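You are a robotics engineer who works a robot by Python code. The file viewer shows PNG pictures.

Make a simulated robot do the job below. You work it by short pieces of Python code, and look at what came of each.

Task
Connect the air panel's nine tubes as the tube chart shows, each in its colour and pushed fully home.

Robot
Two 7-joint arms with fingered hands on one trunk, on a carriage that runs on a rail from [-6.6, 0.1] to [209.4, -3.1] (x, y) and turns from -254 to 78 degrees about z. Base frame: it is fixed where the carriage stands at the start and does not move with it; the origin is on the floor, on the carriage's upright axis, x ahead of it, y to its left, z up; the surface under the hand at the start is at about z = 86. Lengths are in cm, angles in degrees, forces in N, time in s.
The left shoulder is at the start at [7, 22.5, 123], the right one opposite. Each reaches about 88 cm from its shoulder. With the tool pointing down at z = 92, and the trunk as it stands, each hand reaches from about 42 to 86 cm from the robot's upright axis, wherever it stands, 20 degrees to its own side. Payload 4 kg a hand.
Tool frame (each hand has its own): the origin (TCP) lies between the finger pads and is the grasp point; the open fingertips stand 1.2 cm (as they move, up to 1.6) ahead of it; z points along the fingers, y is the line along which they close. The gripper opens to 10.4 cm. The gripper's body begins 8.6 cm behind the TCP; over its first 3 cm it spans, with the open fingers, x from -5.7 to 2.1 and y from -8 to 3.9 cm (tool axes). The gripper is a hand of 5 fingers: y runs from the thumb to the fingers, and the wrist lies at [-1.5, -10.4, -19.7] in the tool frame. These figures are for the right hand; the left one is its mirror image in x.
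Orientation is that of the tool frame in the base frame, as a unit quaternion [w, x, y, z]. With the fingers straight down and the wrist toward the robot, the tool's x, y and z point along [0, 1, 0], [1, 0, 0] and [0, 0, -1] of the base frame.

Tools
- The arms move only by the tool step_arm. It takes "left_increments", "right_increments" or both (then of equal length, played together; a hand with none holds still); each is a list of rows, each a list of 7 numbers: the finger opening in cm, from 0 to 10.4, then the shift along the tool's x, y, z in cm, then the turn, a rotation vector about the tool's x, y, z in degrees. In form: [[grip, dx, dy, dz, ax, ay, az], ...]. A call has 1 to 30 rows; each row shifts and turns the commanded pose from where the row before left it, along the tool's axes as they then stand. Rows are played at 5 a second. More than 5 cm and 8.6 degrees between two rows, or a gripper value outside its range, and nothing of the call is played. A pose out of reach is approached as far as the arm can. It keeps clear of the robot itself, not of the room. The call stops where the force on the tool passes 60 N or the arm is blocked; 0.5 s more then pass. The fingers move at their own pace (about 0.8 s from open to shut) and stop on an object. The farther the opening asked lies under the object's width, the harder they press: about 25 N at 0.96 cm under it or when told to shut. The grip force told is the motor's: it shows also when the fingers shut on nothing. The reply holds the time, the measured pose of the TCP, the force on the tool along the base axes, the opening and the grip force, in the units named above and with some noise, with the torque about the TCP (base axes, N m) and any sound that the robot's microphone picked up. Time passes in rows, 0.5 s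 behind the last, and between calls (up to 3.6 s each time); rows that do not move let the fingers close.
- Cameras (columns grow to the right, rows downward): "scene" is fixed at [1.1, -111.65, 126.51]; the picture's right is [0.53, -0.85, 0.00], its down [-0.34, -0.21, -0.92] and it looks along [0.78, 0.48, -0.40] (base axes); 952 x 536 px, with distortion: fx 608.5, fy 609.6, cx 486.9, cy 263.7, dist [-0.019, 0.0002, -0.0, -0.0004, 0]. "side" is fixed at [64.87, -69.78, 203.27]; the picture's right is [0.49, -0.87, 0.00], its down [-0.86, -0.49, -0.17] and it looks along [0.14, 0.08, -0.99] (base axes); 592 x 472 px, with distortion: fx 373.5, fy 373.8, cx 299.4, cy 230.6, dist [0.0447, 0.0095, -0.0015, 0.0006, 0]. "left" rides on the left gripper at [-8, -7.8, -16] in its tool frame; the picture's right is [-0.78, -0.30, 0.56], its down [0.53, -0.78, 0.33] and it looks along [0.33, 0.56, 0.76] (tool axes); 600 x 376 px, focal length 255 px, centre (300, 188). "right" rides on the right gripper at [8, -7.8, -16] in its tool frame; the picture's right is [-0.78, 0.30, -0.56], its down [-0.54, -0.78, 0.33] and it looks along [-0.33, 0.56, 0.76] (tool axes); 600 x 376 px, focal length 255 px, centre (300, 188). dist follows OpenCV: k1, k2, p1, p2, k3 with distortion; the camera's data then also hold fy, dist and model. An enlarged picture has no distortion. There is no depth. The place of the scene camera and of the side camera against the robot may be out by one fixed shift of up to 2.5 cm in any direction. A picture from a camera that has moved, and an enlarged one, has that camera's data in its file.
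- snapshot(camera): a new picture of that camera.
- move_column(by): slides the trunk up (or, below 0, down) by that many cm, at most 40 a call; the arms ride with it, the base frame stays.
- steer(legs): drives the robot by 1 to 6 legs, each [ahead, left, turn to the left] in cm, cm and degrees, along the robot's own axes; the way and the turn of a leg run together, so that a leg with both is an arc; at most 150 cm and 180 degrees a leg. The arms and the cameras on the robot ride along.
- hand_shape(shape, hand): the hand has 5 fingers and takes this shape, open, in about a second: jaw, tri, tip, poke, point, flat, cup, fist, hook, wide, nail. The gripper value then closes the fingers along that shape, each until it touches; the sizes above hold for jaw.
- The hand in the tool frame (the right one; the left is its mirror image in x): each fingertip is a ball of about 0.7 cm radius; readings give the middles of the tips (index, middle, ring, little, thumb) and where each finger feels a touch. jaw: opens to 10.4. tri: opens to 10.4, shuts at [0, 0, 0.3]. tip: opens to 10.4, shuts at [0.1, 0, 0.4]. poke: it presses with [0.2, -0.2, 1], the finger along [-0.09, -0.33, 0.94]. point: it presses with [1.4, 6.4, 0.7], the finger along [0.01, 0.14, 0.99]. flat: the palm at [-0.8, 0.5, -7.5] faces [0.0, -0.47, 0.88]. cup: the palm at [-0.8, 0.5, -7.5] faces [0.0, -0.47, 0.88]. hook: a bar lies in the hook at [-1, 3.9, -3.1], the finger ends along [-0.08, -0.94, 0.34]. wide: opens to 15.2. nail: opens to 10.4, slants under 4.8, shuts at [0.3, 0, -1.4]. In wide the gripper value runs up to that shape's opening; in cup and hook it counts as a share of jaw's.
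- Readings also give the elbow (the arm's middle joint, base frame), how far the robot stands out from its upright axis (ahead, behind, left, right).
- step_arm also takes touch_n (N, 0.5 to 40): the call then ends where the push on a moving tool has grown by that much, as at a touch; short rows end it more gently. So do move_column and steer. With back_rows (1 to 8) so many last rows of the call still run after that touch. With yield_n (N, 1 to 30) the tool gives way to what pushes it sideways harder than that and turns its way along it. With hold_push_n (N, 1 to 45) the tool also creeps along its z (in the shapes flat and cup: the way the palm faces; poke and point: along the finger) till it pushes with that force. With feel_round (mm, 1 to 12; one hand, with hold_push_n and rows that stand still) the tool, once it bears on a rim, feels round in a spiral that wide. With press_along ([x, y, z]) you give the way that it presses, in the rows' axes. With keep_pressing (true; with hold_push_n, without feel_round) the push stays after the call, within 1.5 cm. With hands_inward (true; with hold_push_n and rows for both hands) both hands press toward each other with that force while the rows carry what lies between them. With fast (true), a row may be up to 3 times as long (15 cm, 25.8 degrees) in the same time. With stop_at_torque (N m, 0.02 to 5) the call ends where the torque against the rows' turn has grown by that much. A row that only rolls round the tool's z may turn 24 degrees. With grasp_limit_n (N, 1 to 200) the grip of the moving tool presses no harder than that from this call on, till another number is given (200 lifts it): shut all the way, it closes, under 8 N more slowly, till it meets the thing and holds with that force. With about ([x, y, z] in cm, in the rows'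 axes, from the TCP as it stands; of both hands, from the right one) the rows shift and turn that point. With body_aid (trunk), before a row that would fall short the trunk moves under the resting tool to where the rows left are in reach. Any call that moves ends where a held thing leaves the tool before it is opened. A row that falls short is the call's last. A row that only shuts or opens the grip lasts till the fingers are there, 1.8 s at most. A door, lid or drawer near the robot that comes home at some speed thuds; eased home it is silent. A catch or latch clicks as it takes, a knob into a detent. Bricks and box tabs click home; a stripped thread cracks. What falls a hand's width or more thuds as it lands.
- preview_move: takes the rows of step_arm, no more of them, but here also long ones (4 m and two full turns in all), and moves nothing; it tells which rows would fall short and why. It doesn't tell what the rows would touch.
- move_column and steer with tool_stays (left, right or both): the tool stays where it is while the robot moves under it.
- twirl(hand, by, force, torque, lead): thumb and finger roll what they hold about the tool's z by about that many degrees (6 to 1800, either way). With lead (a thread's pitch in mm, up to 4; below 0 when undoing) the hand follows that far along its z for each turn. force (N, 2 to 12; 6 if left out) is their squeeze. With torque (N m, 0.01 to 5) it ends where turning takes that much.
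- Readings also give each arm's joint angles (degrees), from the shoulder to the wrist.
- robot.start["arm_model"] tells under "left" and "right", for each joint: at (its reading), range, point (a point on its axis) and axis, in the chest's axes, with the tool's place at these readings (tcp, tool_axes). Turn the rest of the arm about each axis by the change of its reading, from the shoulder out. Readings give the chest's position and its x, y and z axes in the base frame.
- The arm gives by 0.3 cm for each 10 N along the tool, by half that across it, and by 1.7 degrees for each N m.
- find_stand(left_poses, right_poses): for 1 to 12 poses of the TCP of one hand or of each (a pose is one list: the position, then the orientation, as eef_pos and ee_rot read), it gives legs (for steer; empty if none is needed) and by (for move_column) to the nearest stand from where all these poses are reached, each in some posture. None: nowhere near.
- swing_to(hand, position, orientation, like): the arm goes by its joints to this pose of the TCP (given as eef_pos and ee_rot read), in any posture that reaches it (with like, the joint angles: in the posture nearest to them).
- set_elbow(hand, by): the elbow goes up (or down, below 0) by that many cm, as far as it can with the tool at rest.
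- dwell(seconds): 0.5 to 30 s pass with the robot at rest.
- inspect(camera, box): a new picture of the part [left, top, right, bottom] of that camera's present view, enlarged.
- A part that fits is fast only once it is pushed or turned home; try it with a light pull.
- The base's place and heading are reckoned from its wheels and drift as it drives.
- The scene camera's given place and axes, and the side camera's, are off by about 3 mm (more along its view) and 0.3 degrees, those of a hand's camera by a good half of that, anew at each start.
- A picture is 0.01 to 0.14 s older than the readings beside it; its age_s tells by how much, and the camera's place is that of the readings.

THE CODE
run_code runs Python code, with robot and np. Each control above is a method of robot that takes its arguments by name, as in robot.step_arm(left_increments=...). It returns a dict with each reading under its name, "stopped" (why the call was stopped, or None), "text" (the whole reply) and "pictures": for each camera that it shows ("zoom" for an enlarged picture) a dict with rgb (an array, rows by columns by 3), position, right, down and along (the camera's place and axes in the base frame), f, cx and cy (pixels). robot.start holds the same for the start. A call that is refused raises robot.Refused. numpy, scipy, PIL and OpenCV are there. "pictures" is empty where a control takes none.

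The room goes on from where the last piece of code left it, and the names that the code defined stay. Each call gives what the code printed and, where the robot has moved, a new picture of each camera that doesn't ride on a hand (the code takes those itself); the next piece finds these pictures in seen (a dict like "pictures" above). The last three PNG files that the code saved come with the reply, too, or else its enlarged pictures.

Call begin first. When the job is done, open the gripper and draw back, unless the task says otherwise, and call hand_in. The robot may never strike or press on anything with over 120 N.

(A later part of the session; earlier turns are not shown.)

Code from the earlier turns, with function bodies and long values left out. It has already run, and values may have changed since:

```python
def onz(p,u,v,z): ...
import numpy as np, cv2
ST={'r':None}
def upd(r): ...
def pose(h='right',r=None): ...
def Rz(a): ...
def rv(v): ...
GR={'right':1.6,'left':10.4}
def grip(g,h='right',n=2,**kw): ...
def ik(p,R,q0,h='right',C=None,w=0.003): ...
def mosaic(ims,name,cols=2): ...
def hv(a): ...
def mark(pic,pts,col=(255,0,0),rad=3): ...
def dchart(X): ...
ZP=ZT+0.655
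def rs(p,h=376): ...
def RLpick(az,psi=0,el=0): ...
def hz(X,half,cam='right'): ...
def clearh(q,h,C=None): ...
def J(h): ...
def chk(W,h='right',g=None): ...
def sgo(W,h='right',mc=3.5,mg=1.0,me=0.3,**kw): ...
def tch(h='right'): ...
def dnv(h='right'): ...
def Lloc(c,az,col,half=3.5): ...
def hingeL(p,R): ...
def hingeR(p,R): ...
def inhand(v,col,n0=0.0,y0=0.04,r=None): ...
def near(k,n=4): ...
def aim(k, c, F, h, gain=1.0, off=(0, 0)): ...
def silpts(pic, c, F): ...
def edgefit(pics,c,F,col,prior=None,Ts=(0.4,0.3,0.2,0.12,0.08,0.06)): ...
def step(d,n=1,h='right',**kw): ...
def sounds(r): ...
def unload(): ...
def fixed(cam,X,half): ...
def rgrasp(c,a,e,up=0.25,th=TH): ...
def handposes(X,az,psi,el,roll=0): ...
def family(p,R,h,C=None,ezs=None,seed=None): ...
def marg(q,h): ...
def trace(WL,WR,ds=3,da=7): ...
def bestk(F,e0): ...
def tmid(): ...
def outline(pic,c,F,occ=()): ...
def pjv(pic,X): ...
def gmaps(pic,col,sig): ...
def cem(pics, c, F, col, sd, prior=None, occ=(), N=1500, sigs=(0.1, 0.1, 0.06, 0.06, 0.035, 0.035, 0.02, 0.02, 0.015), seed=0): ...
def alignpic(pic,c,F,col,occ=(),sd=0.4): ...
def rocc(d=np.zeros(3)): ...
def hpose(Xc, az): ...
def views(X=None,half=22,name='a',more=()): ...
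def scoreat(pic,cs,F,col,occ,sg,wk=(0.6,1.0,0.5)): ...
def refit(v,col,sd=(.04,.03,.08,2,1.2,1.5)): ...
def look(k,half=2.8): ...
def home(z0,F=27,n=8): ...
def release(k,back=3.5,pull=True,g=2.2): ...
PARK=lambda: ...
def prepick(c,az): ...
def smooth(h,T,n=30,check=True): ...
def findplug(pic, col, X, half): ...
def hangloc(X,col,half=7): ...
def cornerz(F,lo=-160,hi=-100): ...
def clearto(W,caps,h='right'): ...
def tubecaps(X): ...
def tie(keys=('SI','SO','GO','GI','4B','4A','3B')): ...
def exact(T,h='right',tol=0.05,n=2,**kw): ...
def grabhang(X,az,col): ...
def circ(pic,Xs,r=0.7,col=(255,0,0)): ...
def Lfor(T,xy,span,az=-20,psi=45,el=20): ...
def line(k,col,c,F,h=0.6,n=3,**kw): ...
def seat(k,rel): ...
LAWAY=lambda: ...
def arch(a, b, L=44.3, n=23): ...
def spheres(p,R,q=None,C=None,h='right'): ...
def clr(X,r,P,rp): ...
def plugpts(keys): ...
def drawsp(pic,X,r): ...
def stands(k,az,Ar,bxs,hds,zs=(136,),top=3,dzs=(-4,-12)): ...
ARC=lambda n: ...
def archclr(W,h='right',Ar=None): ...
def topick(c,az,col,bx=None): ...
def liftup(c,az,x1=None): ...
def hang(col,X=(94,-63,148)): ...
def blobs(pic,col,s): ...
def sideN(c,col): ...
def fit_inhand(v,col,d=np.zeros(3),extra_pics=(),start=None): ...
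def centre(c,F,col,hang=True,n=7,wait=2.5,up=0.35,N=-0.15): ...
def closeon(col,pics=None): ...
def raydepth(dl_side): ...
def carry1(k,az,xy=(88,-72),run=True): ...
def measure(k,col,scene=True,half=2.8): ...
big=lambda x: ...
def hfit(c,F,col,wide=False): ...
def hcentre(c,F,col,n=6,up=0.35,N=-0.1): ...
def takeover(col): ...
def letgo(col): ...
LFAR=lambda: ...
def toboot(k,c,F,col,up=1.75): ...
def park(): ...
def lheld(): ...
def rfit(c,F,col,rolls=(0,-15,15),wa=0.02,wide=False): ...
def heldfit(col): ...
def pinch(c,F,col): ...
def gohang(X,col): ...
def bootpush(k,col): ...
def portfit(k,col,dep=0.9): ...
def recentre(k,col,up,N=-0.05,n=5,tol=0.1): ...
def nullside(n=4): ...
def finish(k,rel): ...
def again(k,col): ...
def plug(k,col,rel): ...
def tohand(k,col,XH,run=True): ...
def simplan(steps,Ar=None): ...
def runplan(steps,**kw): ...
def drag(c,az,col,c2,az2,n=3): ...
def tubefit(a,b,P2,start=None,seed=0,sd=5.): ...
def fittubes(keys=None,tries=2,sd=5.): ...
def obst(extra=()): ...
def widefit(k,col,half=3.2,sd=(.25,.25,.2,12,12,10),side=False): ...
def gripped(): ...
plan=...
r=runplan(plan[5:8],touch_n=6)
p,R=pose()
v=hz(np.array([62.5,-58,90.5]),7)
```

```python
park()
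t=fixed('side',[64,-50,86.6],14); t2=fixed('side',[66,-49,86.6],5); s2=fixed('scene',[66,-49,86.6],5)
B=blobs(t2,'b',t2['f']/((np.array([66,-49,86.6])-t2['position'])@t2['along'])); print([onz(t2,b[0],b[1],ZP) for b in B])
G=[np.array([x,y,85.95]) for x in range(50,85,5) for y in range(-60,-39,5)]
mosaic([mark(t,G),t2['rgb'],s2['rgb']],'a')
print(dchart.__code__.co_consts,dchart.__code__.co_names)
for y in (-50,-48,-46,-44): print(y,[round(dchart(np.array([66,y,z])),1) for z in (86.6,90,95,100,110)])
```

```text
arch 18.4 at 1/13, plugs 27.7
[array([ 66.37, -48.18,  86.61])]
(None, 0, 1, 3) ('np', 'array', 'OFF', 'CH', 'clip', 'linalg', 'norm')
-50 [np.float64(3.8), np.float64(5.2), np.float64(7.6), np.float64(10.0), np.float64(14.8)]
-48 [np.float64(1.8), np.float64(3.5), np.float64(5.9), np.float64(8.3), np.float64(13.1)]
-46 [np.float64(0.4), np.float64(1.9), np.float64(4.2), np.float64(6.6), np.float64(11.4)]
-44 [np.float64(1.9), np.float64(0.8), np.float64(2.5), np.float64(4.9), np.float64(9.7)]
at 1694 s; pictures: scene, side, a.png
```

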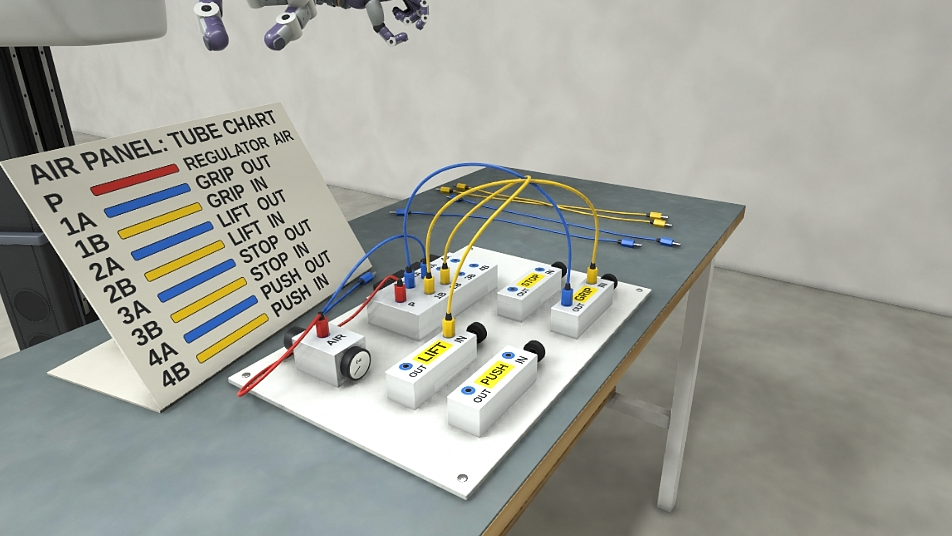

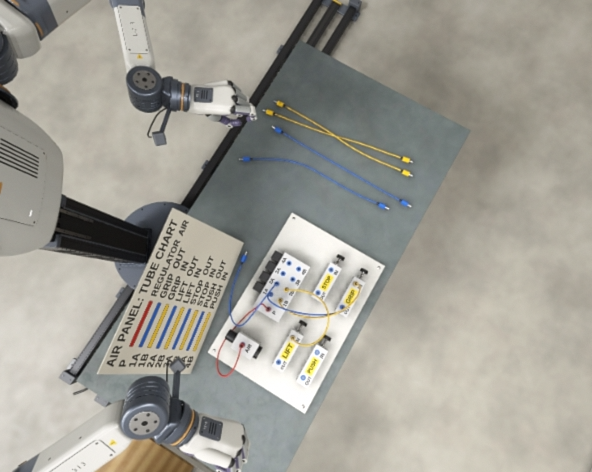

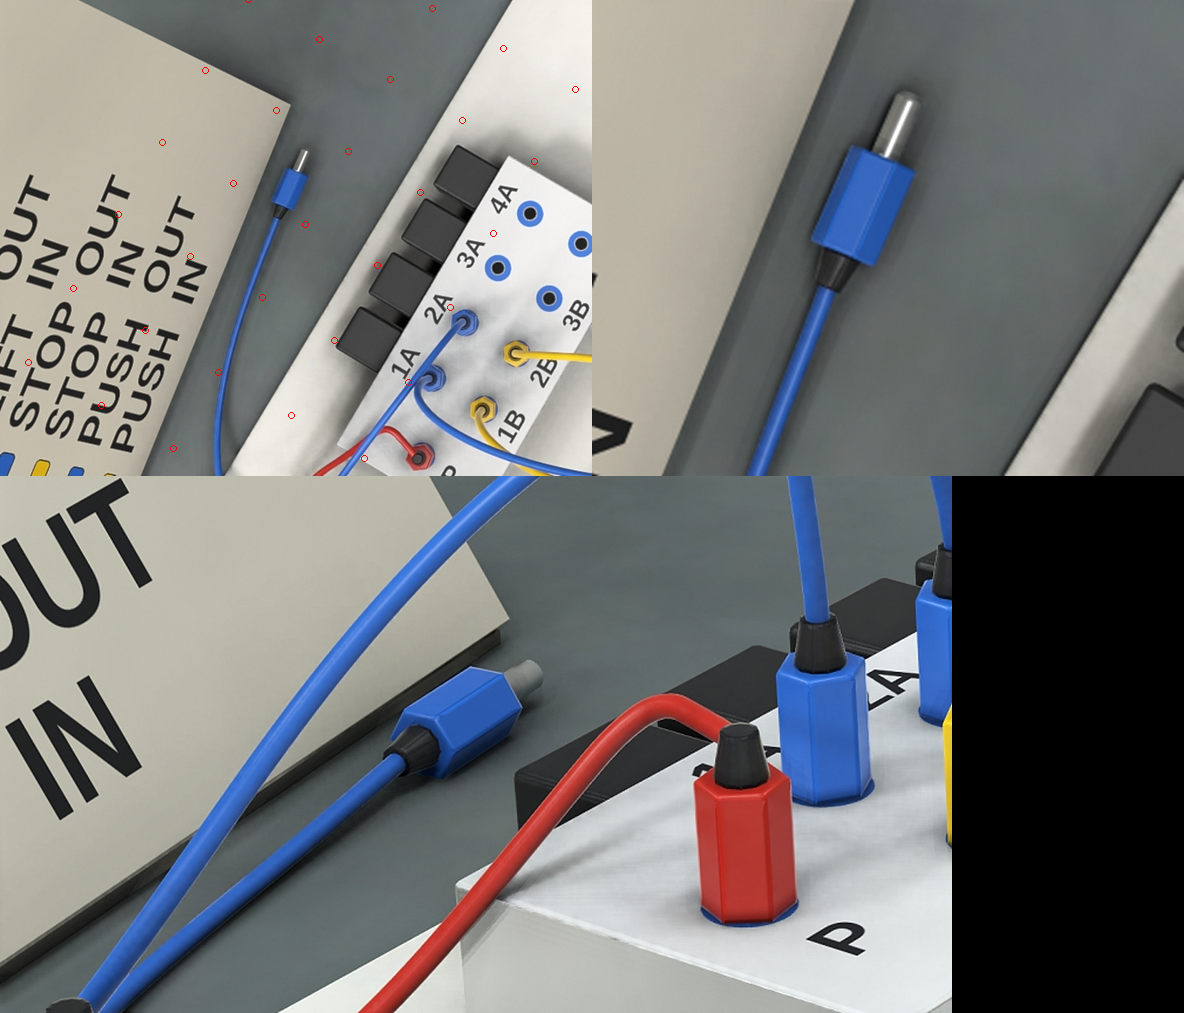

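```python
cD=np.array([66.37,-48.18,ZP]); PK=np.array([-0.2,-0.2,1.0])
def dbox(X,lo,hi): return np.linalg.norm(np.maximum(0,np.maximum(np.array(lo)-X,X-np.array(hi))),axis=-1)
Ar=obst([np.array([[64.5,-61.4,95],[63,-60.5,98],[60,-59.5,98.5],[56,-59,96],[53,-58,93]])])
def pokeeval(R,q0,C=None,xs=(65.8,72,78,84)):
    q=q0; m=dict(chart=99,arch=99,box=99,err=0,jm=99,q6=99,body=99); qs=[]
    for x in xs:
        p=np.array([x,-48.3,87.3])-R@PK; q,e=ik(p,R,q,'left',C); X_,r_=spheres(p,R,q,C,'left'); X_,r_=np.delete(X_,[0,4],0),np.delete(r_,[0,4]); qs.append(q)
        for k_,v_ in (('chart',min(dchart(a)-b for a,b in zip(X_,r_))),('body',clearh(q,'left',C)),('arch',clr(X_,r_,Ar,0.2)),('box',(dbox(X_,[55,-68,85],[75,-55.3,91])-r_).min()),('err',-e),('jm',marg(q,'left')),('q6',-q[5])): m[k_]=min(m[k_],v_)
    return m,qs
out=[]; q0=np.array([30,62,-83,105,21,-84,120.])
for az in (0,20,40,60,80,100):
  for tx in (0,12,24):
    for ty in (-15,0,15,30):
        R=rv([tx,0,0])@rv([0,ty,0])@RLpick(az); m,qs=pokeeval(R,q0,xs=(65.8,84))
        out.append((min(m['chart'],m['arch'],m['box'],m['body']-1,m['jm']/3,m['q6']/8)+5*m['err'],az,tx,ty,{k:round(float(v),1) for k,v in m.items()},np.round(qs[0]).astype(int).tolist()))
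for o in sorted(out,key=lambda t:-t[0])[:10]: print(round(o[0],1),*o[1:])
print(J('left'))
```

```text
2.1 60 24 30 {'chart': 2.8, 'arch': 5.2, 'box': 2.4, 'err': -0.0, 'jm': 13.9, 'q6': 80.5, 'body': 3.1} [49, -9, -71, 45, 44, -85, 88]
1.6 40 12 30 {'chart': 1.9, 'arch': 10.9, 'box': 2.1, 'err': -0.0, 'jm': 29.5, 'q6': 59.2, 'body': 2.6} [46, 6, -78, 70, 41, -65, 84]
1.4 60 12 30 {'chart': 2.0, 'arch': 8.2, 'box': 3.2, 'err': -0.0, 'jm': 23.1, 'q6': 72.4, 'body': 2.4} [46, 0, -75, 63, 39, -78, 98]
1.3 20 12 30 {'chart': 1.4, 'arch': 9.6, 'box': 1.4, 'err': -0.0, 'jm': 34.2, 'q6': 47.8, 'body': 2.3} [46, 11, -81, 72, 47, -50, 66]
1.3 40 24 30 {'chart': 2.6, 'arch': 7.9, 'box': 1.3, 'err': -0.0, 'jm': 21.7, 'q6': 71.1, 'body': 3.8} [48, -1, -73, 56, 48, -74, 75]
1.1 0 12 15 {'chart': 1.1, 'arch': 7.5, 'box': 1.4, 'err': -0.0, 'jm': 33.1, 'q6': 42.6, 'body': 3.0} [51, 10, -88, 73, 45, -47, 49]
1.0 0 12 30 {'chart': 1.1, 'arch': 8.5, 'box': 1.2, 'err': -0.0, 'jm': 36.3, 'q6': 39.3, 'body': 2.6} [44, 13, -79, 70, 60, -39, 35]
0.9 80 12 30 {'chart': 1.2, 'arch': 6.1, 'box': 4.5, 'err': -0.0, 'jm': 15.6, 'q6': 83.6, 'body': 2.0} [47, -7, -72, 51, 40, -88, 109]
0.7 40 24 15 {'chart': 2.4, 'arch': 6.1, 'box': 0.9, 'err': -0.0, 'jm': 16.3, 'q6': 74.3, 'body': 1.7} [50, -7, -80, 54, 39, -80, 77]
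0.4 20 24 30 {'chart': 2.1, 'arch': 9.3, 'box': 0.4, 'err': -0.0, 'jm': 27.0, 'q6': 62.6, 'body': 4.2} [46, 4, -73, 61, 53, -63, 56]
[ 63.8  61.3 -80.5 137.1   0.1 -75.7  85.3]
at 1694 s; pictures: none, as the robot has not moved
```

```python
upd(robot.hand_shape(shape='poke',hand='left')); print(ST['r']['left_fingertips'],GR)
RP=rv([22,0,0])@rv([0,30,0])@RLpick(55); FT=np.array(ST['r']['left_fingertips'][0])
W=[(np.array([84,-50,108.]),rv([10,0,0])@rv([0,15,0])@RLpick(40)),(np.array([74,-51,98.]),RP),(cD+[0.8,-1.2,5.5]-RP@FT,RP)]
print(chk(W,'left'),archclr(W,'left',Ar))
```

```text
[[-0.4, -0.64, 0.08], [0.93, -0.27, -4.55], [2.53, -0.7, -4.87], [3.76, -0.81, -5.71], [-1.64, 0.36, -3.68]] {'right': 2.6, 'left': 2.0}
{'chart': 6.1, 'err': 0.0, 'gap': 24.7, 'low': 97.9, 'jm': 10.1, 'q': [54, -2, -78, 57, 53, -83, 90], 'pv': 'every row is in reach'} arch 9.1 at 30/30, plugs 10.6
at 1695 s; pictures: scene, side
```

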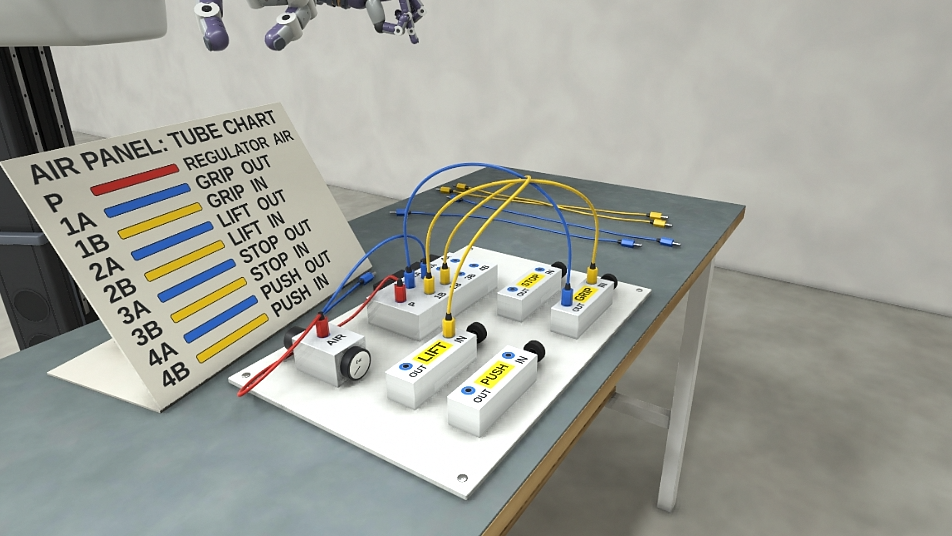

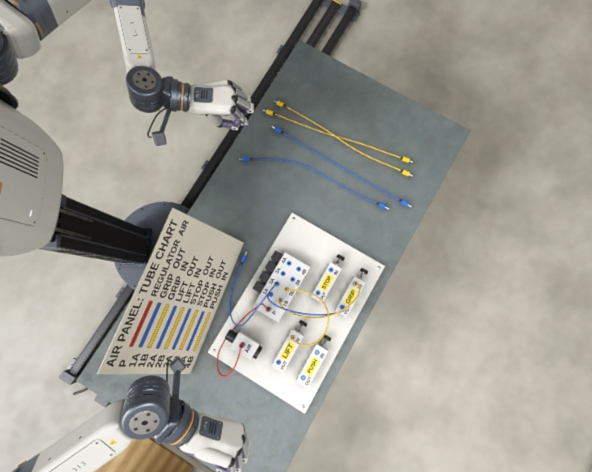

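```python
r=sgo(W,'left',ds=2,da=5,touch_n=5); upd(robot.dwell(seconds=0.5)); print(ST['r']['left_fingertips'][0])
c,az,v=Lloc(cD,5,'b'); pL,RL=pose('left'); ft=pL+RL@np.array(ST['r']['left_fingertips'][0])
mosaic([v,rs(mark(fixed('scene',[68,-49,91],9),[ft])),rs(mark(fixed('side',[68,-49,91],12),[ft]))],'a')
```

```text
[-0.14, -0.03, 0.27]
located [ 65.92 -48.74  86.6 ] 7.3 0.031
at 1714 s; pictures: scene, side, a.png
```

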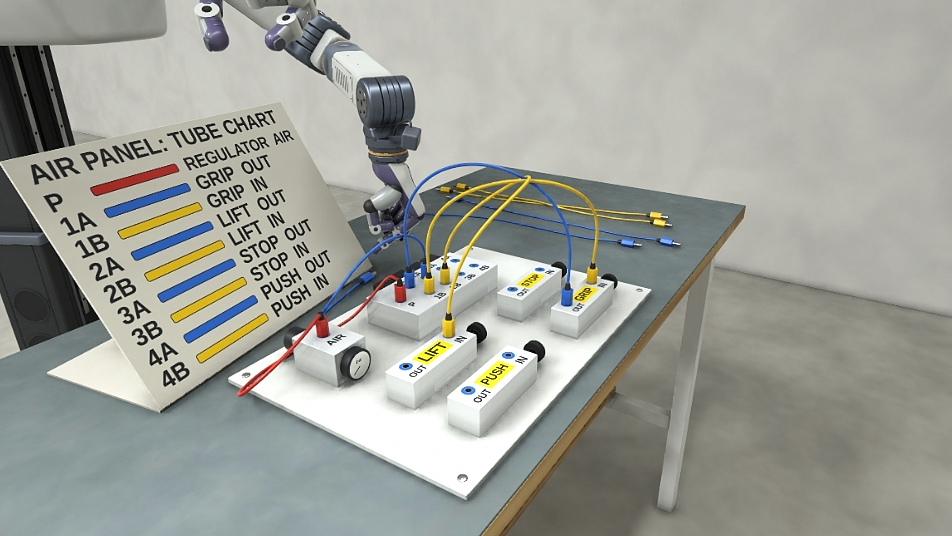

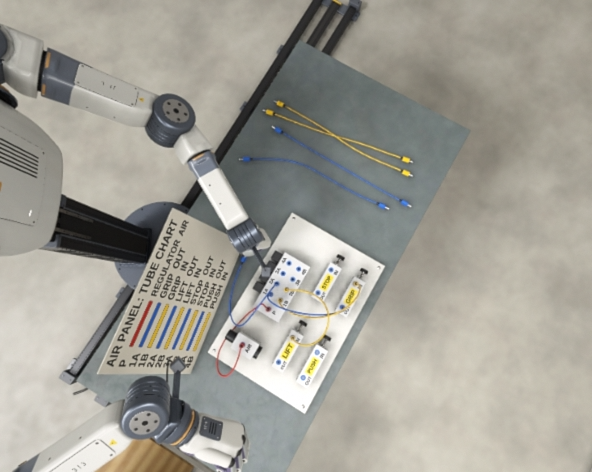

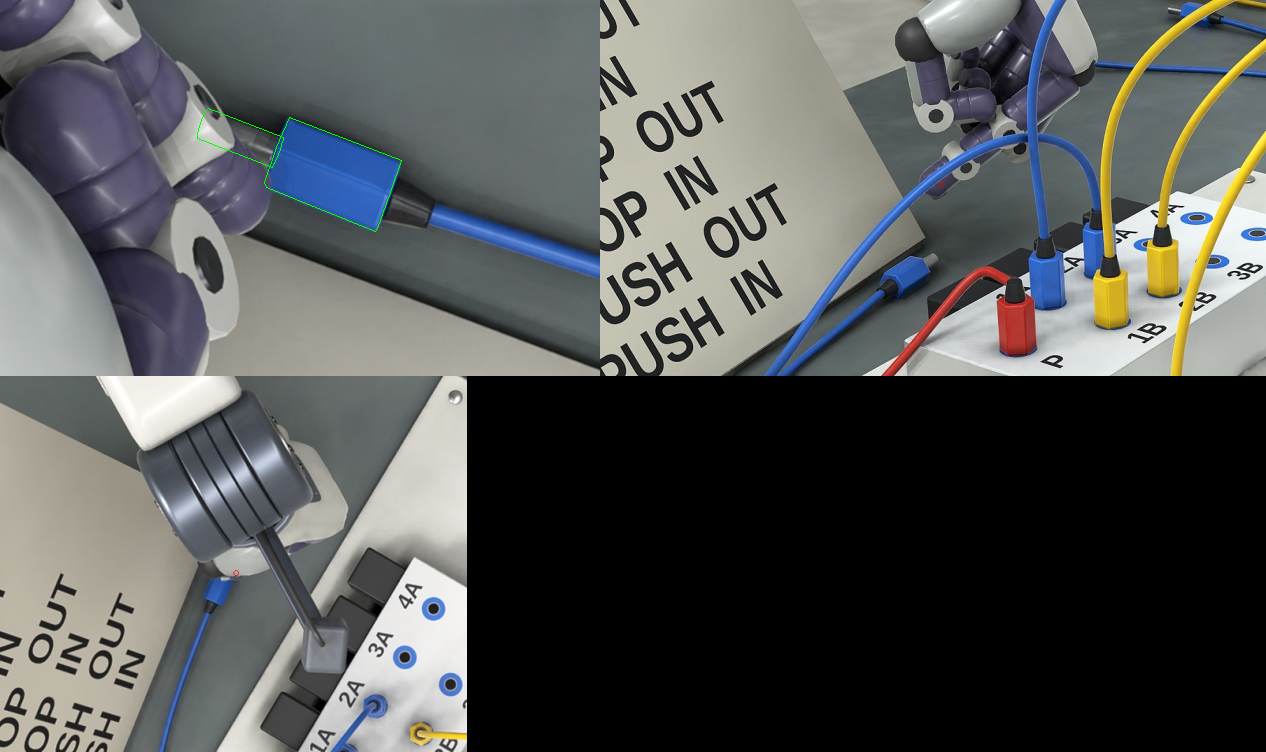

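```python
FT=np.array(ST['r']['left_fingertips'][0]); T=c-hv(az)*0.3+[0,0,2.2]
sgo([(T-RP@FT,RP)],'left',ds=0.6,mc=2.5,touch_n=2); upd(robot.dwell(seconds=0.5))
c,az,v=Lloc(c,az,'b'); pL,RL=pose('left'); print(pL+RL@FT-c)
r=step([0,0,-1.2],n=10,h='left',touch_n=1.0); pL,RL=pose('left'); print(pL+RL@FT-c); tch('left')
mosaic([v,hz(c,3,'left')['rgb'],rs(fixed('scene',[67,-49,88],4))],'a')
```

```text
Traceback (most recent call last):
  File "code225", line 3, in <module>
    c,az,v=Lloc(c,az,'b'); pL,RL=pose('left'); print(pL+RL@FT-c)
           ~~~~^^^^^^^^^^
  File "code57", line 3, in Lloc
    v=hz(c,half,'left'); x,e=fitplug([v],np.array(c,float),az,col,z=ZP); v=drawplug(v,x[:3],adir(x[3])); print('located',x[:3],round(x[3],1),round(e,3))
                             ~~~~~~~^^^^^^^^^^^^^^^^^^^^^^^^^^^^^^^^^^^
ValueError: need at least one array to concatenate
at 1716 s; pictures: scene, side, 2195_zoom.png
```

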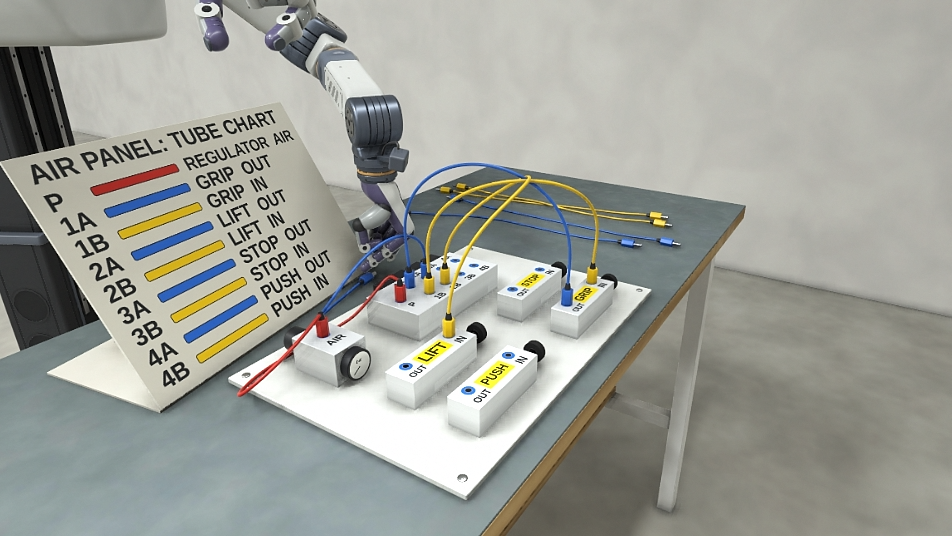

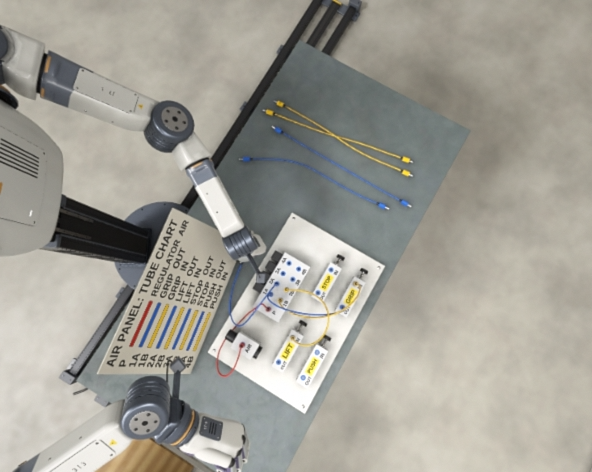

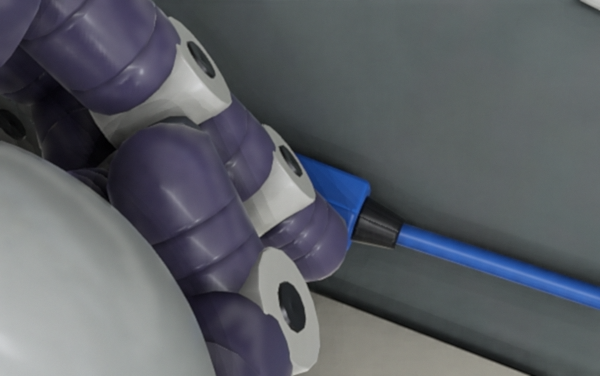

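```python
pL,RL=pose('left'); print(pL+RL@FT-c)
r=step([0,0,-1.2],n=10,h='left',touch_n=1.0); pL,RL=pose('left'); print(pL+RL@FT-c); upd(robot.dwell(seconds=0.5)); tch('left')
mosaic([hz(c,3,'left')['rgb'],rs(fixed('scene',[67,-49,89],5))],'a')
```

```text
[-0.41 -0.01  2.36]
STOPPED: stopped in row 8 (left hand): the force on the tool changed by as much as was asked; the commanded pose now lies on the row's line, as far along as the tool got
[-0.31  0.08  1.53]
   l touch [[-0.5, 0.36, 1.1], None]  tips [-0.14, -0.03, 0.27] [-0.64, -0.25, -4.11] w 0.0 0.0 F [-0.21, -0.38, 1.97]
at 1719 s; pictures: scene, side, a.png
```

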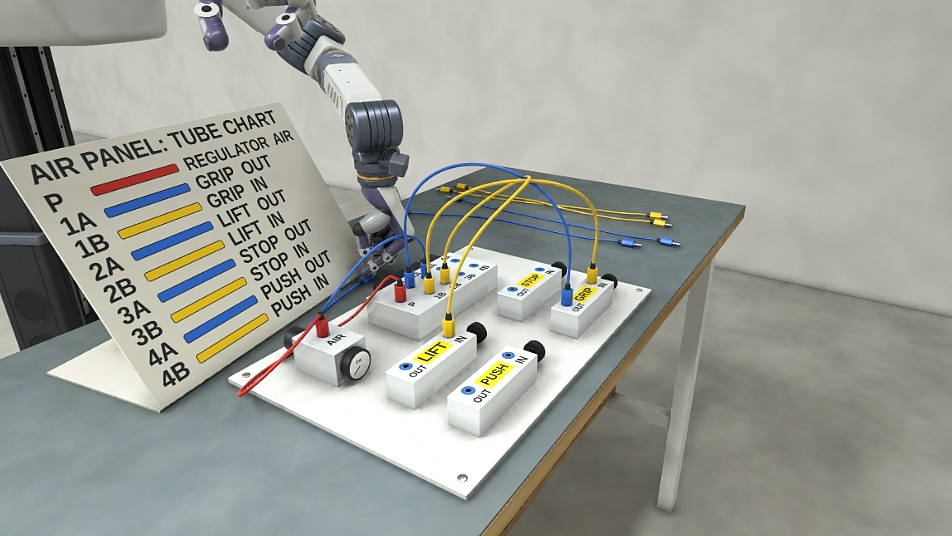

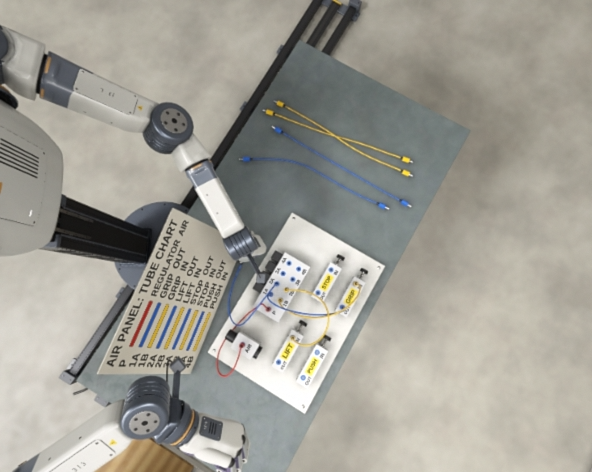

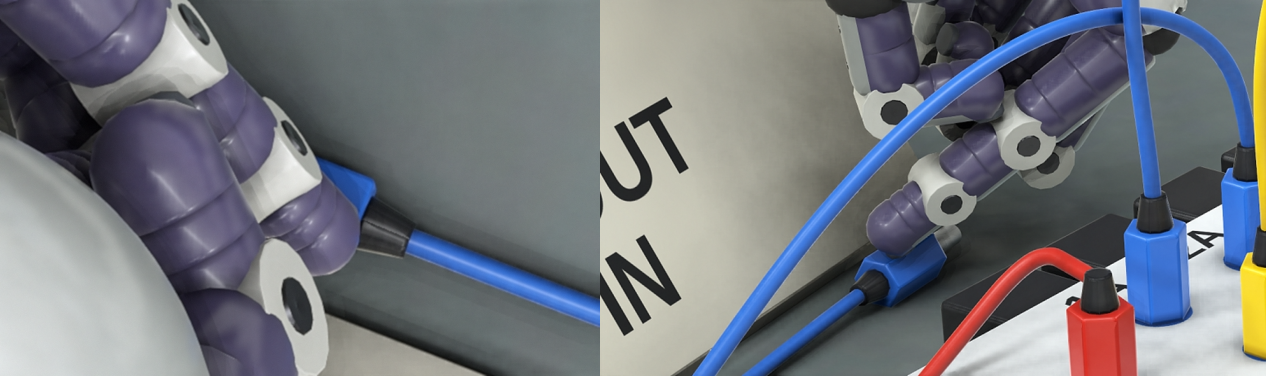

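```python
r=step(hv(3)*6,n=15,h='left',hold_push_n=2,press_along=dnv('left')); tch('left'); pL,RL=pose('left'); print(pL+RL@FT)
mosaic([hz(pL+RL@FT-[0,0,1.4],3,'left')['rgb'],rs(fixed('scene',[66,-51,90],12))],'a')
```

```text
l touch None  tips [-0.27, 0.03, 0.33] [-0.64, -0.25, -4.11] w 0.0 0.1 F [-0.5, 0.2, 1.1]
[ 71.63 -48.27  87.43]
at 1722 s; pictures: scene, side, a.png
```

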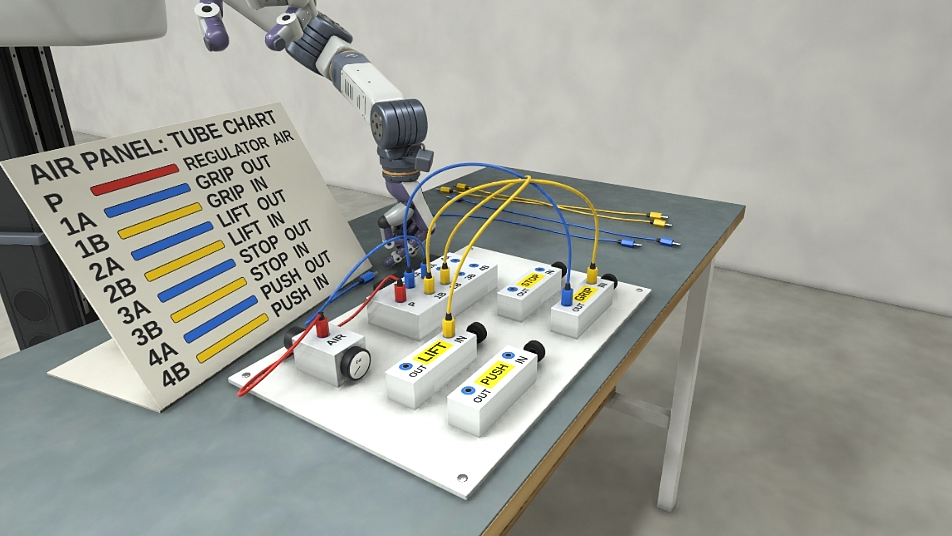

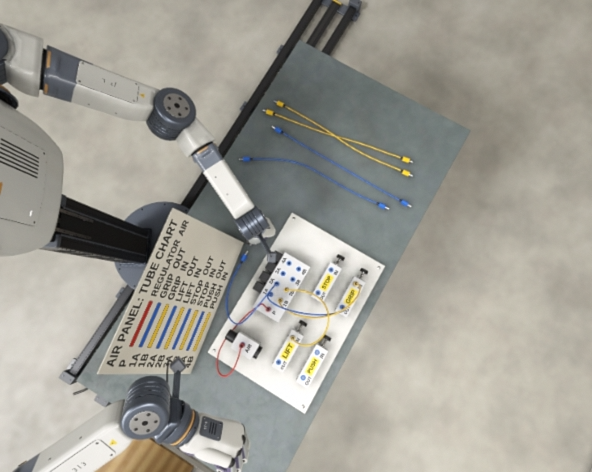

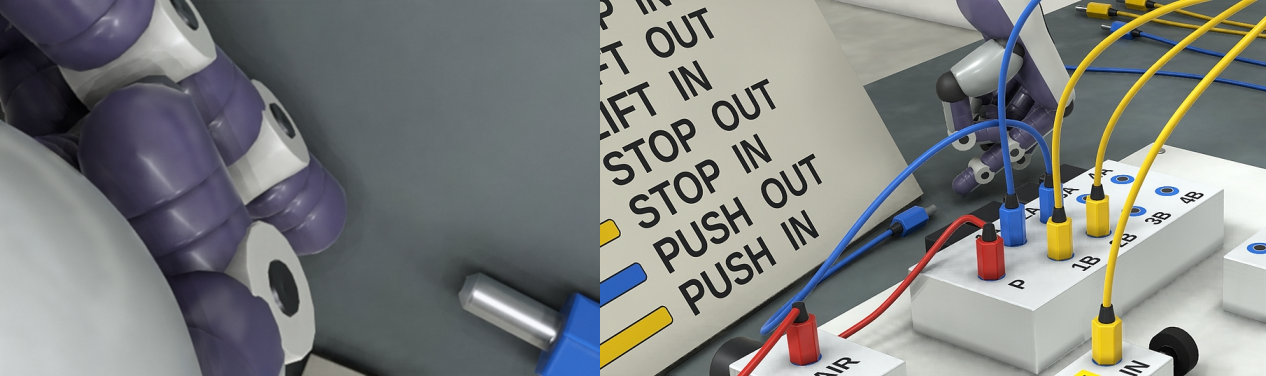

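```python
step([0,0,2.5],n=4,h='left'); c,az,v=Lloc(c,az,'b')
FD=np.array([0.09,-0.33,0.94]); print('finger dir',RP@FD, 'chart edge check',[round(dchart(np.array([66,y,86.6])),1) for y in (-48.7,-48.2)])
out=[]; q0=J('left')
for az_ in (20,40,55,70,85,100):
  for tx in (15,25,35,45):
    for ty in (0,10,20,30):
        R=rv([tx,0,0])@rv([0,ty,0])@RLpick(az_); m,qs=pokeeval(R,q0,xs=(64.3,74))
        out.append((min(m['chart'],m['arch'],m['box'],m['body']-1,m['jm']/3,m['q6']/8)+5*m['err'],az_,tx,ty,(R@FD).round(2),{k:round(float(v),1) for k,v in m.items()}))
for o in sorted(out,key=lambda t:-t[0])[:14]: print(round(o[0],1),*o[1:])
mosaic([v],'a')
```

```text
located [ 66.18 -48.55  86.61] 1.1 0.014
finger dir [-0.66  0.51 -0.55] chart edge check [np.float64(2.5), np.float64(2.0)]
2.1 55 25 30 [-0.66  0.54 -0.53] {'chart': 2.7, 'arch': 4.5, 'box': 2.1, 'err': -0.0, 'jm': 14.4, 'q6': 77.4, 'body': 3.3}
1.9 40 15 30 [-0.59  0.49 -0.64] {'chart': 1.9, 'arch': 9.7, 'box': 1.9, 'err': -0.0, 'jm': 26.7, 'q6': 61.3, 'body': 2.9}
1.7 55 15 30 [-0.66  0.44 -0.61] {'chart': 2.0, 'arch': 7.5, 'box': 2.7, 'err': -0.0, 'jm': 22.0, 'q6': 70.7, 'body': 2.7}
1.4 70 25 30 [-0.71  0.46 -0.53] {'chart': 2.3, 'arch': 3.3, 'box': 3.0, 'err': -0.0, 'jm': 6.1, 'q6': 84.1, 'body': 2.5}
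1.4 55 25 20 [-0.53  0.58 -0.62] {'chart': 2.7, 'arch': 2.8, 'box': 1.7, 'err': -0.0, 'jm': 9.8, 'q6': 80.2, 'body': 2.4}
1.3 70 15 30 [-0.71  0.37 -0.6 ] {'chart': 1.5, 'arch': 5.6, 'box': 3.6, 'err': -0.0, 'jm': 16.5, 'q6': 79.1, 'body': 2.3}
1.3 40 25 30 [-0.59  0.6  -0.54] {'chart': 2.5, 'arch': 6.9, 'box': 1.3, 'err': -0.0, 'jm': 20.2, 'q6': 69.5, 'body': 3.7}
1.2 20 15 20 [-0.35  0.56 -0.76] {'chart': 1.3, 'arch': 7.9, 'box': 1.2, 'err': -0.0, 'jm': 28.1, 'q6': 53.0, 'body': 2.3}
1.1 20 15 30 [-0.49  0.54 -0.68] {'chart': 1.3, 'arch': 8.7, 'box': 1.1, 'err': -0.0, 'jm': 31.5, 'q6': 48.5, 'body': 2.6}
1.0 85 15 30 [-0.75  0.28 -0.6 ] {'chart': 1.2, 'arch': 4.7, 'box': 4.6, 'err': -0.0, 'jm': 9.7, 'q6': 85.9, 'body': 2.0}
0.9 40 25 20 [-0.46  0.63 -0.62] {'chart': 2.3, 'arch': 5.8, 'box': 0.9, 'err': -0.0, 'jm': 16.2, 'q6': 72.6, 'body': 3.0}
0.8 40 35 30 [-0.59  0.68 -0.43] {'chart': 3.1, 'arch': 3.9, 'box': 0.8, 'err': -0.0, 'jm': 10.5, 'q6': 76.5, 'body': 3.9}
0.7 40 25 10 [-0.3   0.66 -0.69] {'chart': 2.1, 'arch': 6.2, 'box': 0.8, 'err': -0.0, 'jm': 11.4, 'q6': 76.0, 'body': 1.8}
0.7 40 15 20 [-0.46  0.52 -0.73] {'chart': 1.7, 'arch': 9.0, 'box': 1.8, 'err': -0.0, 'jm': 22.7, 'q6': 66.1, 'body': 1.7}
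at 1723 s; pictures: scene, side, a.png
```

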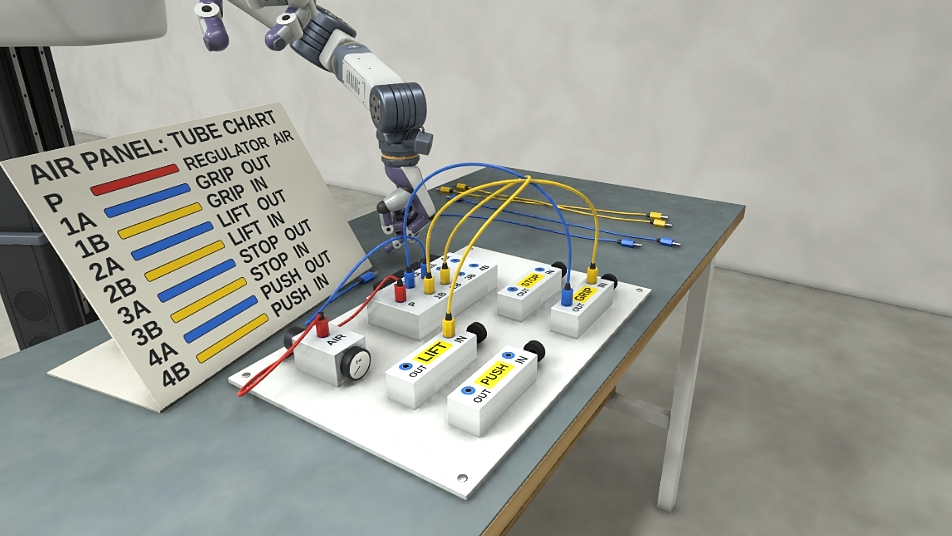

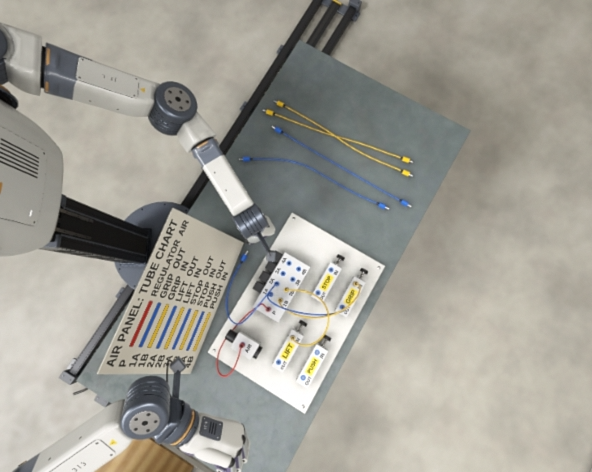

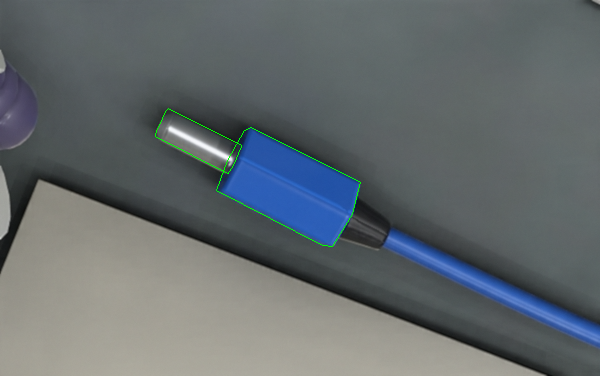

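```python
RP=rv([16,0,0])@rv([0,20,0])@RLpick(22); n_=hv(az+90)
T=c-hv(az)*2.4-n_*1.15; T[2]=85.95+1.05
W=[(np.array([72,-50.5,94.])-RP@FT,RP),(T+[0,-0.3,4]-RP@FT,RP),(T+[0,0,1.2]-RP@FT,RP)]
print(chk(W,'left'),archclr(W,'left',Ar))
r=sgo(W,'left',ds=1.0,da=4,mc=2.3,touch_n=2); upd(robot.dwell(seconds=0.5)); tch('left')
mosaic([hz(c,4,'left')['rgb'],rs(fixed('scene',[66,-50,91],8))],'a')
```

```text
{'chart': 2.5, 'err': 0.0, 'gap': 19.3, 'low': 94.4, 'jm': 24.7, 'q': [53, 2, -89, 65, 46, -60, 72], 'pv': 'every row is in reach'} arch 5.9 at 16/18, plugs 5.5
   l touch None  tips [-0.27, 0.03, 0.33] [-0.64, -0.25, -4.11] w 0.0 0.0 F [0.01, -0.16, 0.02]
at 1731 s; pictures: scene, side, a.png
```

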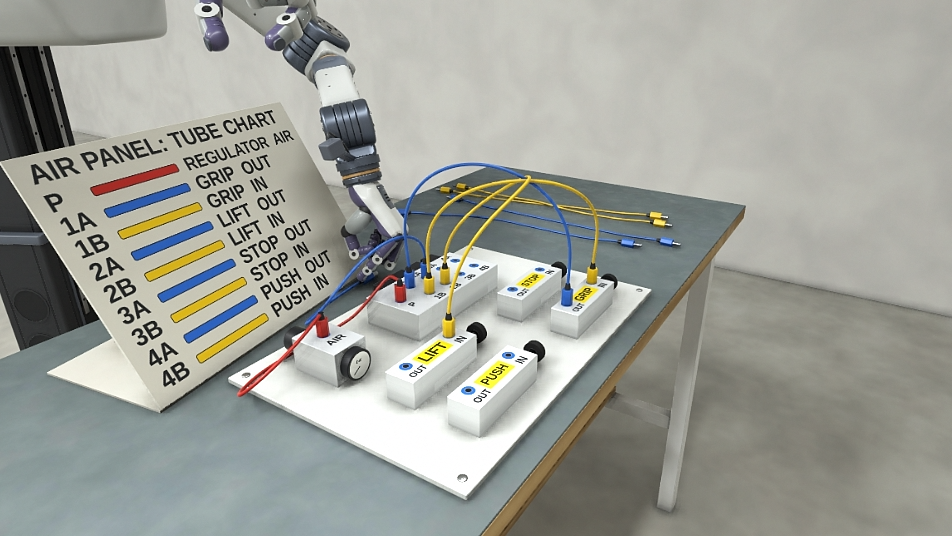

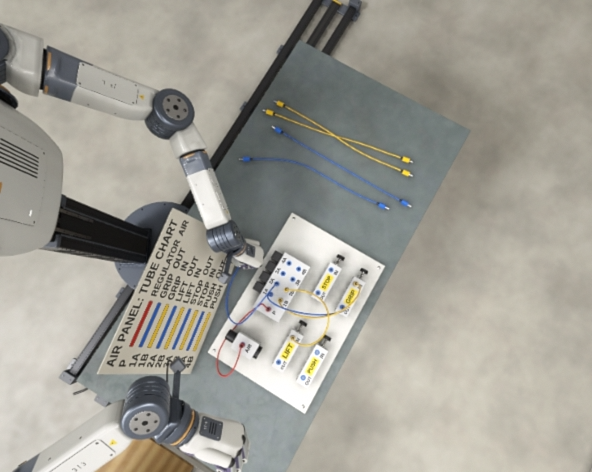

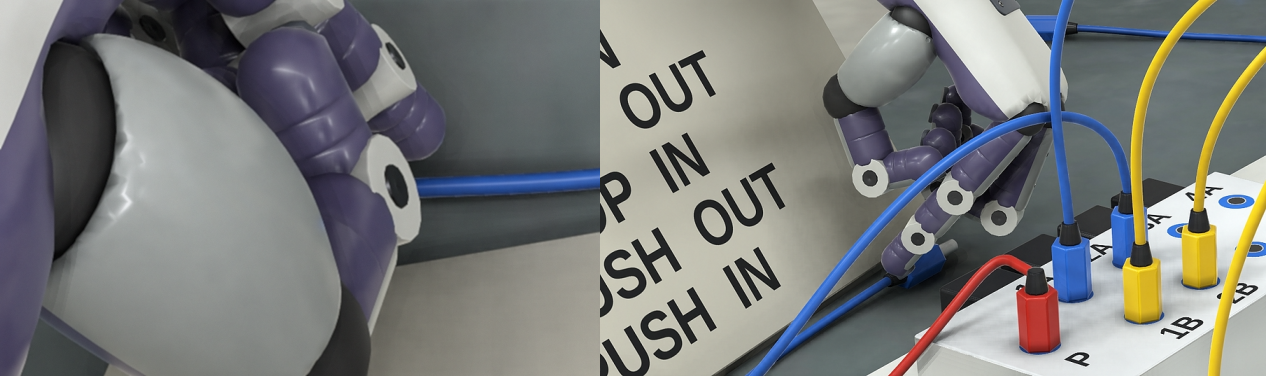

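```python
r=step([0,0,-1.2],n=8,h='left',touch_n=1.2); pL,RL=pose('left'); print(pL+RL@FT-c); tch('left')
if r['stopped']: step([0,0,0.15],h='left')
r=step([0.4,0.25,0],n=2,h='left',touch_n=1.5)
r=step(hv(0)*5,n=15,h='left',touch_n=2); tch('left'); pL,RL=pose('left'); print(pL+RL@FT)
mosaic([hz(pL+RL@FT,4,'left')['rgb'],rs(fixed('scene',[68,-50,90],8))],'a')
```

```text
[-2.4  -1.23  0.57]
   l touch None  tips [-0.27, 0.03, 0.33] [-0.64, -0.25, -4.11] w 0.0 0.0 F [0.2, -0.7, 0.7]
   l touch None  tips [-0.27, 0.03, 0.33] [-0.64, -0.25, -4.11] w 0.0 0.1 F [0.1, -0.4, 0.1]
[ 69.2  -49.43  87.1 ]
at 1737 s; pictures: scene, side, a.png
```

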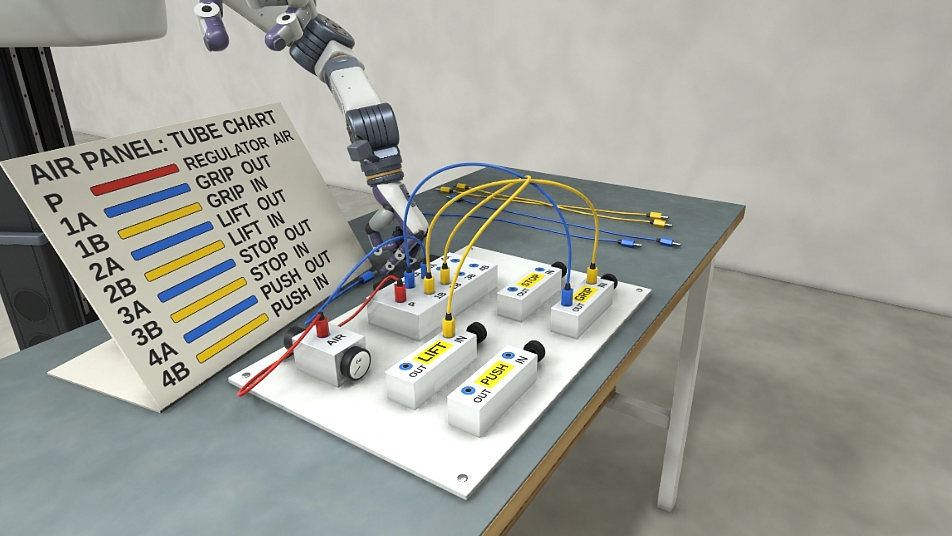

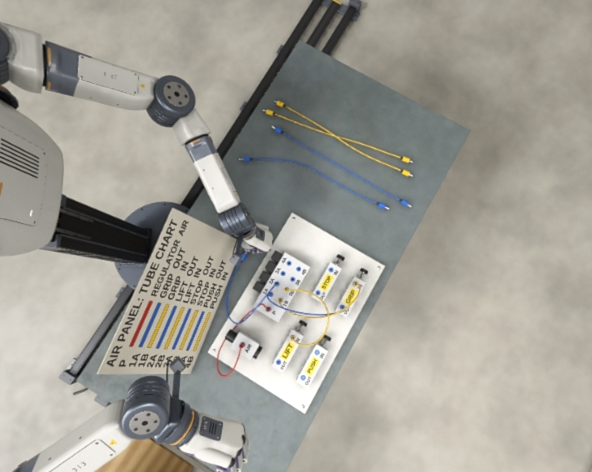

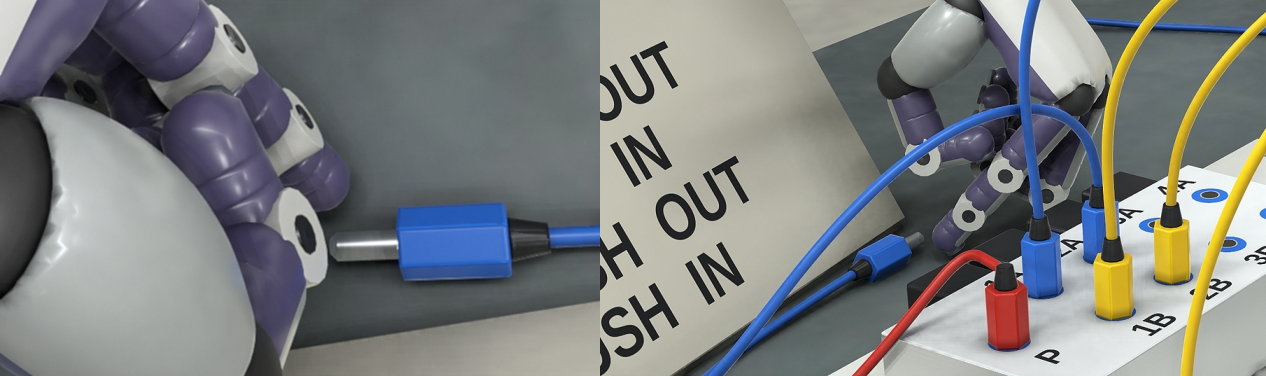

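```python
sgo([(pose('left')[0]+[2,-0.7,4],RP),(pose('left')[0]+[12,-2,14],RP)],'left',ds=1.5,mc=2.3)
out=[]
for bx,hd in ((51.5,-62),(60,-80),(70,-80),(80,-90)):
  C=(np.array([bx,-0.0148*bx,140]),Rz(hd))
  for az_ in (-120,-100,-80,-60,-40):
    for tx in (0,10,20):
      for ty in (0,15):
        R=rv([tx,0,0])@rv([0,ty,0])@RLpick(az_); m,qs=pokeeval(R,np.array([55,10,-85,75,20,-55,0.]),C,xs=(64.3,82))
        out.append((min(m['chart'],m['arch'],m['box'],m['body']-1,m['jm']/3,m['q6']/10)+5*m['err'],bx,hd,az_,tx,ty,(R@FD).round(2),{k:round(float(v),1) for k,v in m.items()},np.round(qs[0]).astype(int).tolist()))
for o in sorted(out,key=lambda t:-t[0])[:14]: print(round(o[0],1),*o[1:])
mosaic([fixed('side',[57,-54,88],12),fixed('scene',[57,-54,90],10)],'a')
```

```text
2.2 60 -80 -100 0 15 [ 0.06 -0.15 -0.99] {'chart': 2.3, 'arch': 6.6, 'box': 2.6, 'err': -0.0, 'jm': 32.2, 'q6': 70.3, 'body': 3.6} [34, 9, -48, 58, 84, -70, -92]
2.2 70 -80 -100 0 15 [ 0.06 -0.15 -0.99] {'chart': 2.3, 'arch': 6.6, 'box': 2.6, 'err': -0.0, 'jm': 21.3, 'q6': 64.4, 'body': 3.6} [35, -2, -52, 52, 80, -64, -88]
2.2 80 -90 -100 0 15 [ 0.06 -0.15 -0.99] {'chart': 2.3, 'arch': 6.6, 'box': 2.6, 'err': -0.0, 'jm': 21.0, 'q6': 55.3, 'body': 3.6} [35, -2, -54, 54, 78, -55, -79]
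1.9 60 -80 -120 10 15 [-0.01 -0.07 -1.  ] {'chart': 2.0, 'arch': 5.5, 'box': 2.5, 'err': -0.0, 'jm': 10.3, 'q6': 89.7, 'body': 4.0} [46, -5, -42, 25, 79, -90, -116]
1.9 60 -80 -100 0 0 [ 0.31 -0.15 -0.94] {'chart': 1.9, 'arch': 6.1, 'box': 2.3, 'err': -0.0, 'jm': 32.7, 'q6': 66.9, 'body': 3.2} [41, 10, -62, 63, 76, -67, -75]
1.9 70 -80 -100 0 0 [ 0.31 -0.15 -0.94] {'chart': 1.9, 'arch': 6.1, 'box': 2.3, 'err': -0.0, 'jm': 19.7, 'q6': 63.6, 'body': 3.2} [42, -3, -65, 54, 71, -64, -70]
1.9 80 -90 -100 0 0 [ 0.31 -0.15 -0.94] {'chart': 1.9, 'arch': 6.1, 'box': 2.3, 'err': -0.0, 'jm': 17.9, 'q6': 57.4, 'body': 3.2} [42, -5, -65, 52, 69, -57, -61]
1.8 60 -80 -80 0 15 [ 0.09 -0.03 -1.  ] {'chart': 2.1, 'arch': 6.2, 'box': 1.8, 'err': -0.0, 'jm': 37.7, 'q6': 55.9, 'body': 3.5} [30, 15, -51, 69, 83, -56, -71]
1.8 70 -80 -80 0 15 [ 0.09 -0.03 -1.  ] {'chart': 2.1, 'arch': 6.2, 'box': 1.8, 'err': -0.0, 'jm': 27.7, 'q6': 49.3, 'body': 3.5} [32, 5, -58, 64, 77, -49, -64]
1.8 80 -90 -80 0 15 [ 0.09 -0.03 -1.  ] {'chart': 2.1, 'arch': 6.2, 'box': 1.8, 'err': -0.0, 'jm': 27.6, 'q6': 38.5, 'body': 3.5} [34, 5, -64, 64, 73, -39, -50]
1.6 51.5 -62 -100 0 0 [ 0.31 -0.15 -0.94] {'chart': 1.9, 'arch': 6.1, 'box': 2.3, 'err': -0.1, 'jm': 7.3, 'q6': 76.7, 'body': 3.2} [46, -10, -57, 37, 72, -77, -97]
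1.5 60 -80 -120 10 0 [ 0.24 -0.08 -0.97] {'chart': 1.6, 'arch': 4.3, 'box': 2.2, 'err': -0.0, 'jm': 15.7, 'q6': 88.3, 'body': 3.5} [48, -7, -51, 29, 74, -88, -103]
1.5 60 -80 -120 0 15 [-0.01 -0.24 -0.97] {'chart': 1.5, 'arch': 7.3, 'box': 3.8, 'err': -0.0, 'jm': 22.7, 'q6': 81.9, 'body': 3.0} [39, 4, -49, 48, 83, -82, -111]
1.5 80 -90 -120 0 15 [-0.01 -0.24 -0.97] {'chart': 1.5, 'arch': 7.3, 'box': 3.8, 'err': -0.0, 'jm': 14.1, 'q6': 68.6, 'body': 3.0} [40, -9, -50, 40, 78, -69, -102]
at 1741 s; pictures: scene, side, a.png
```

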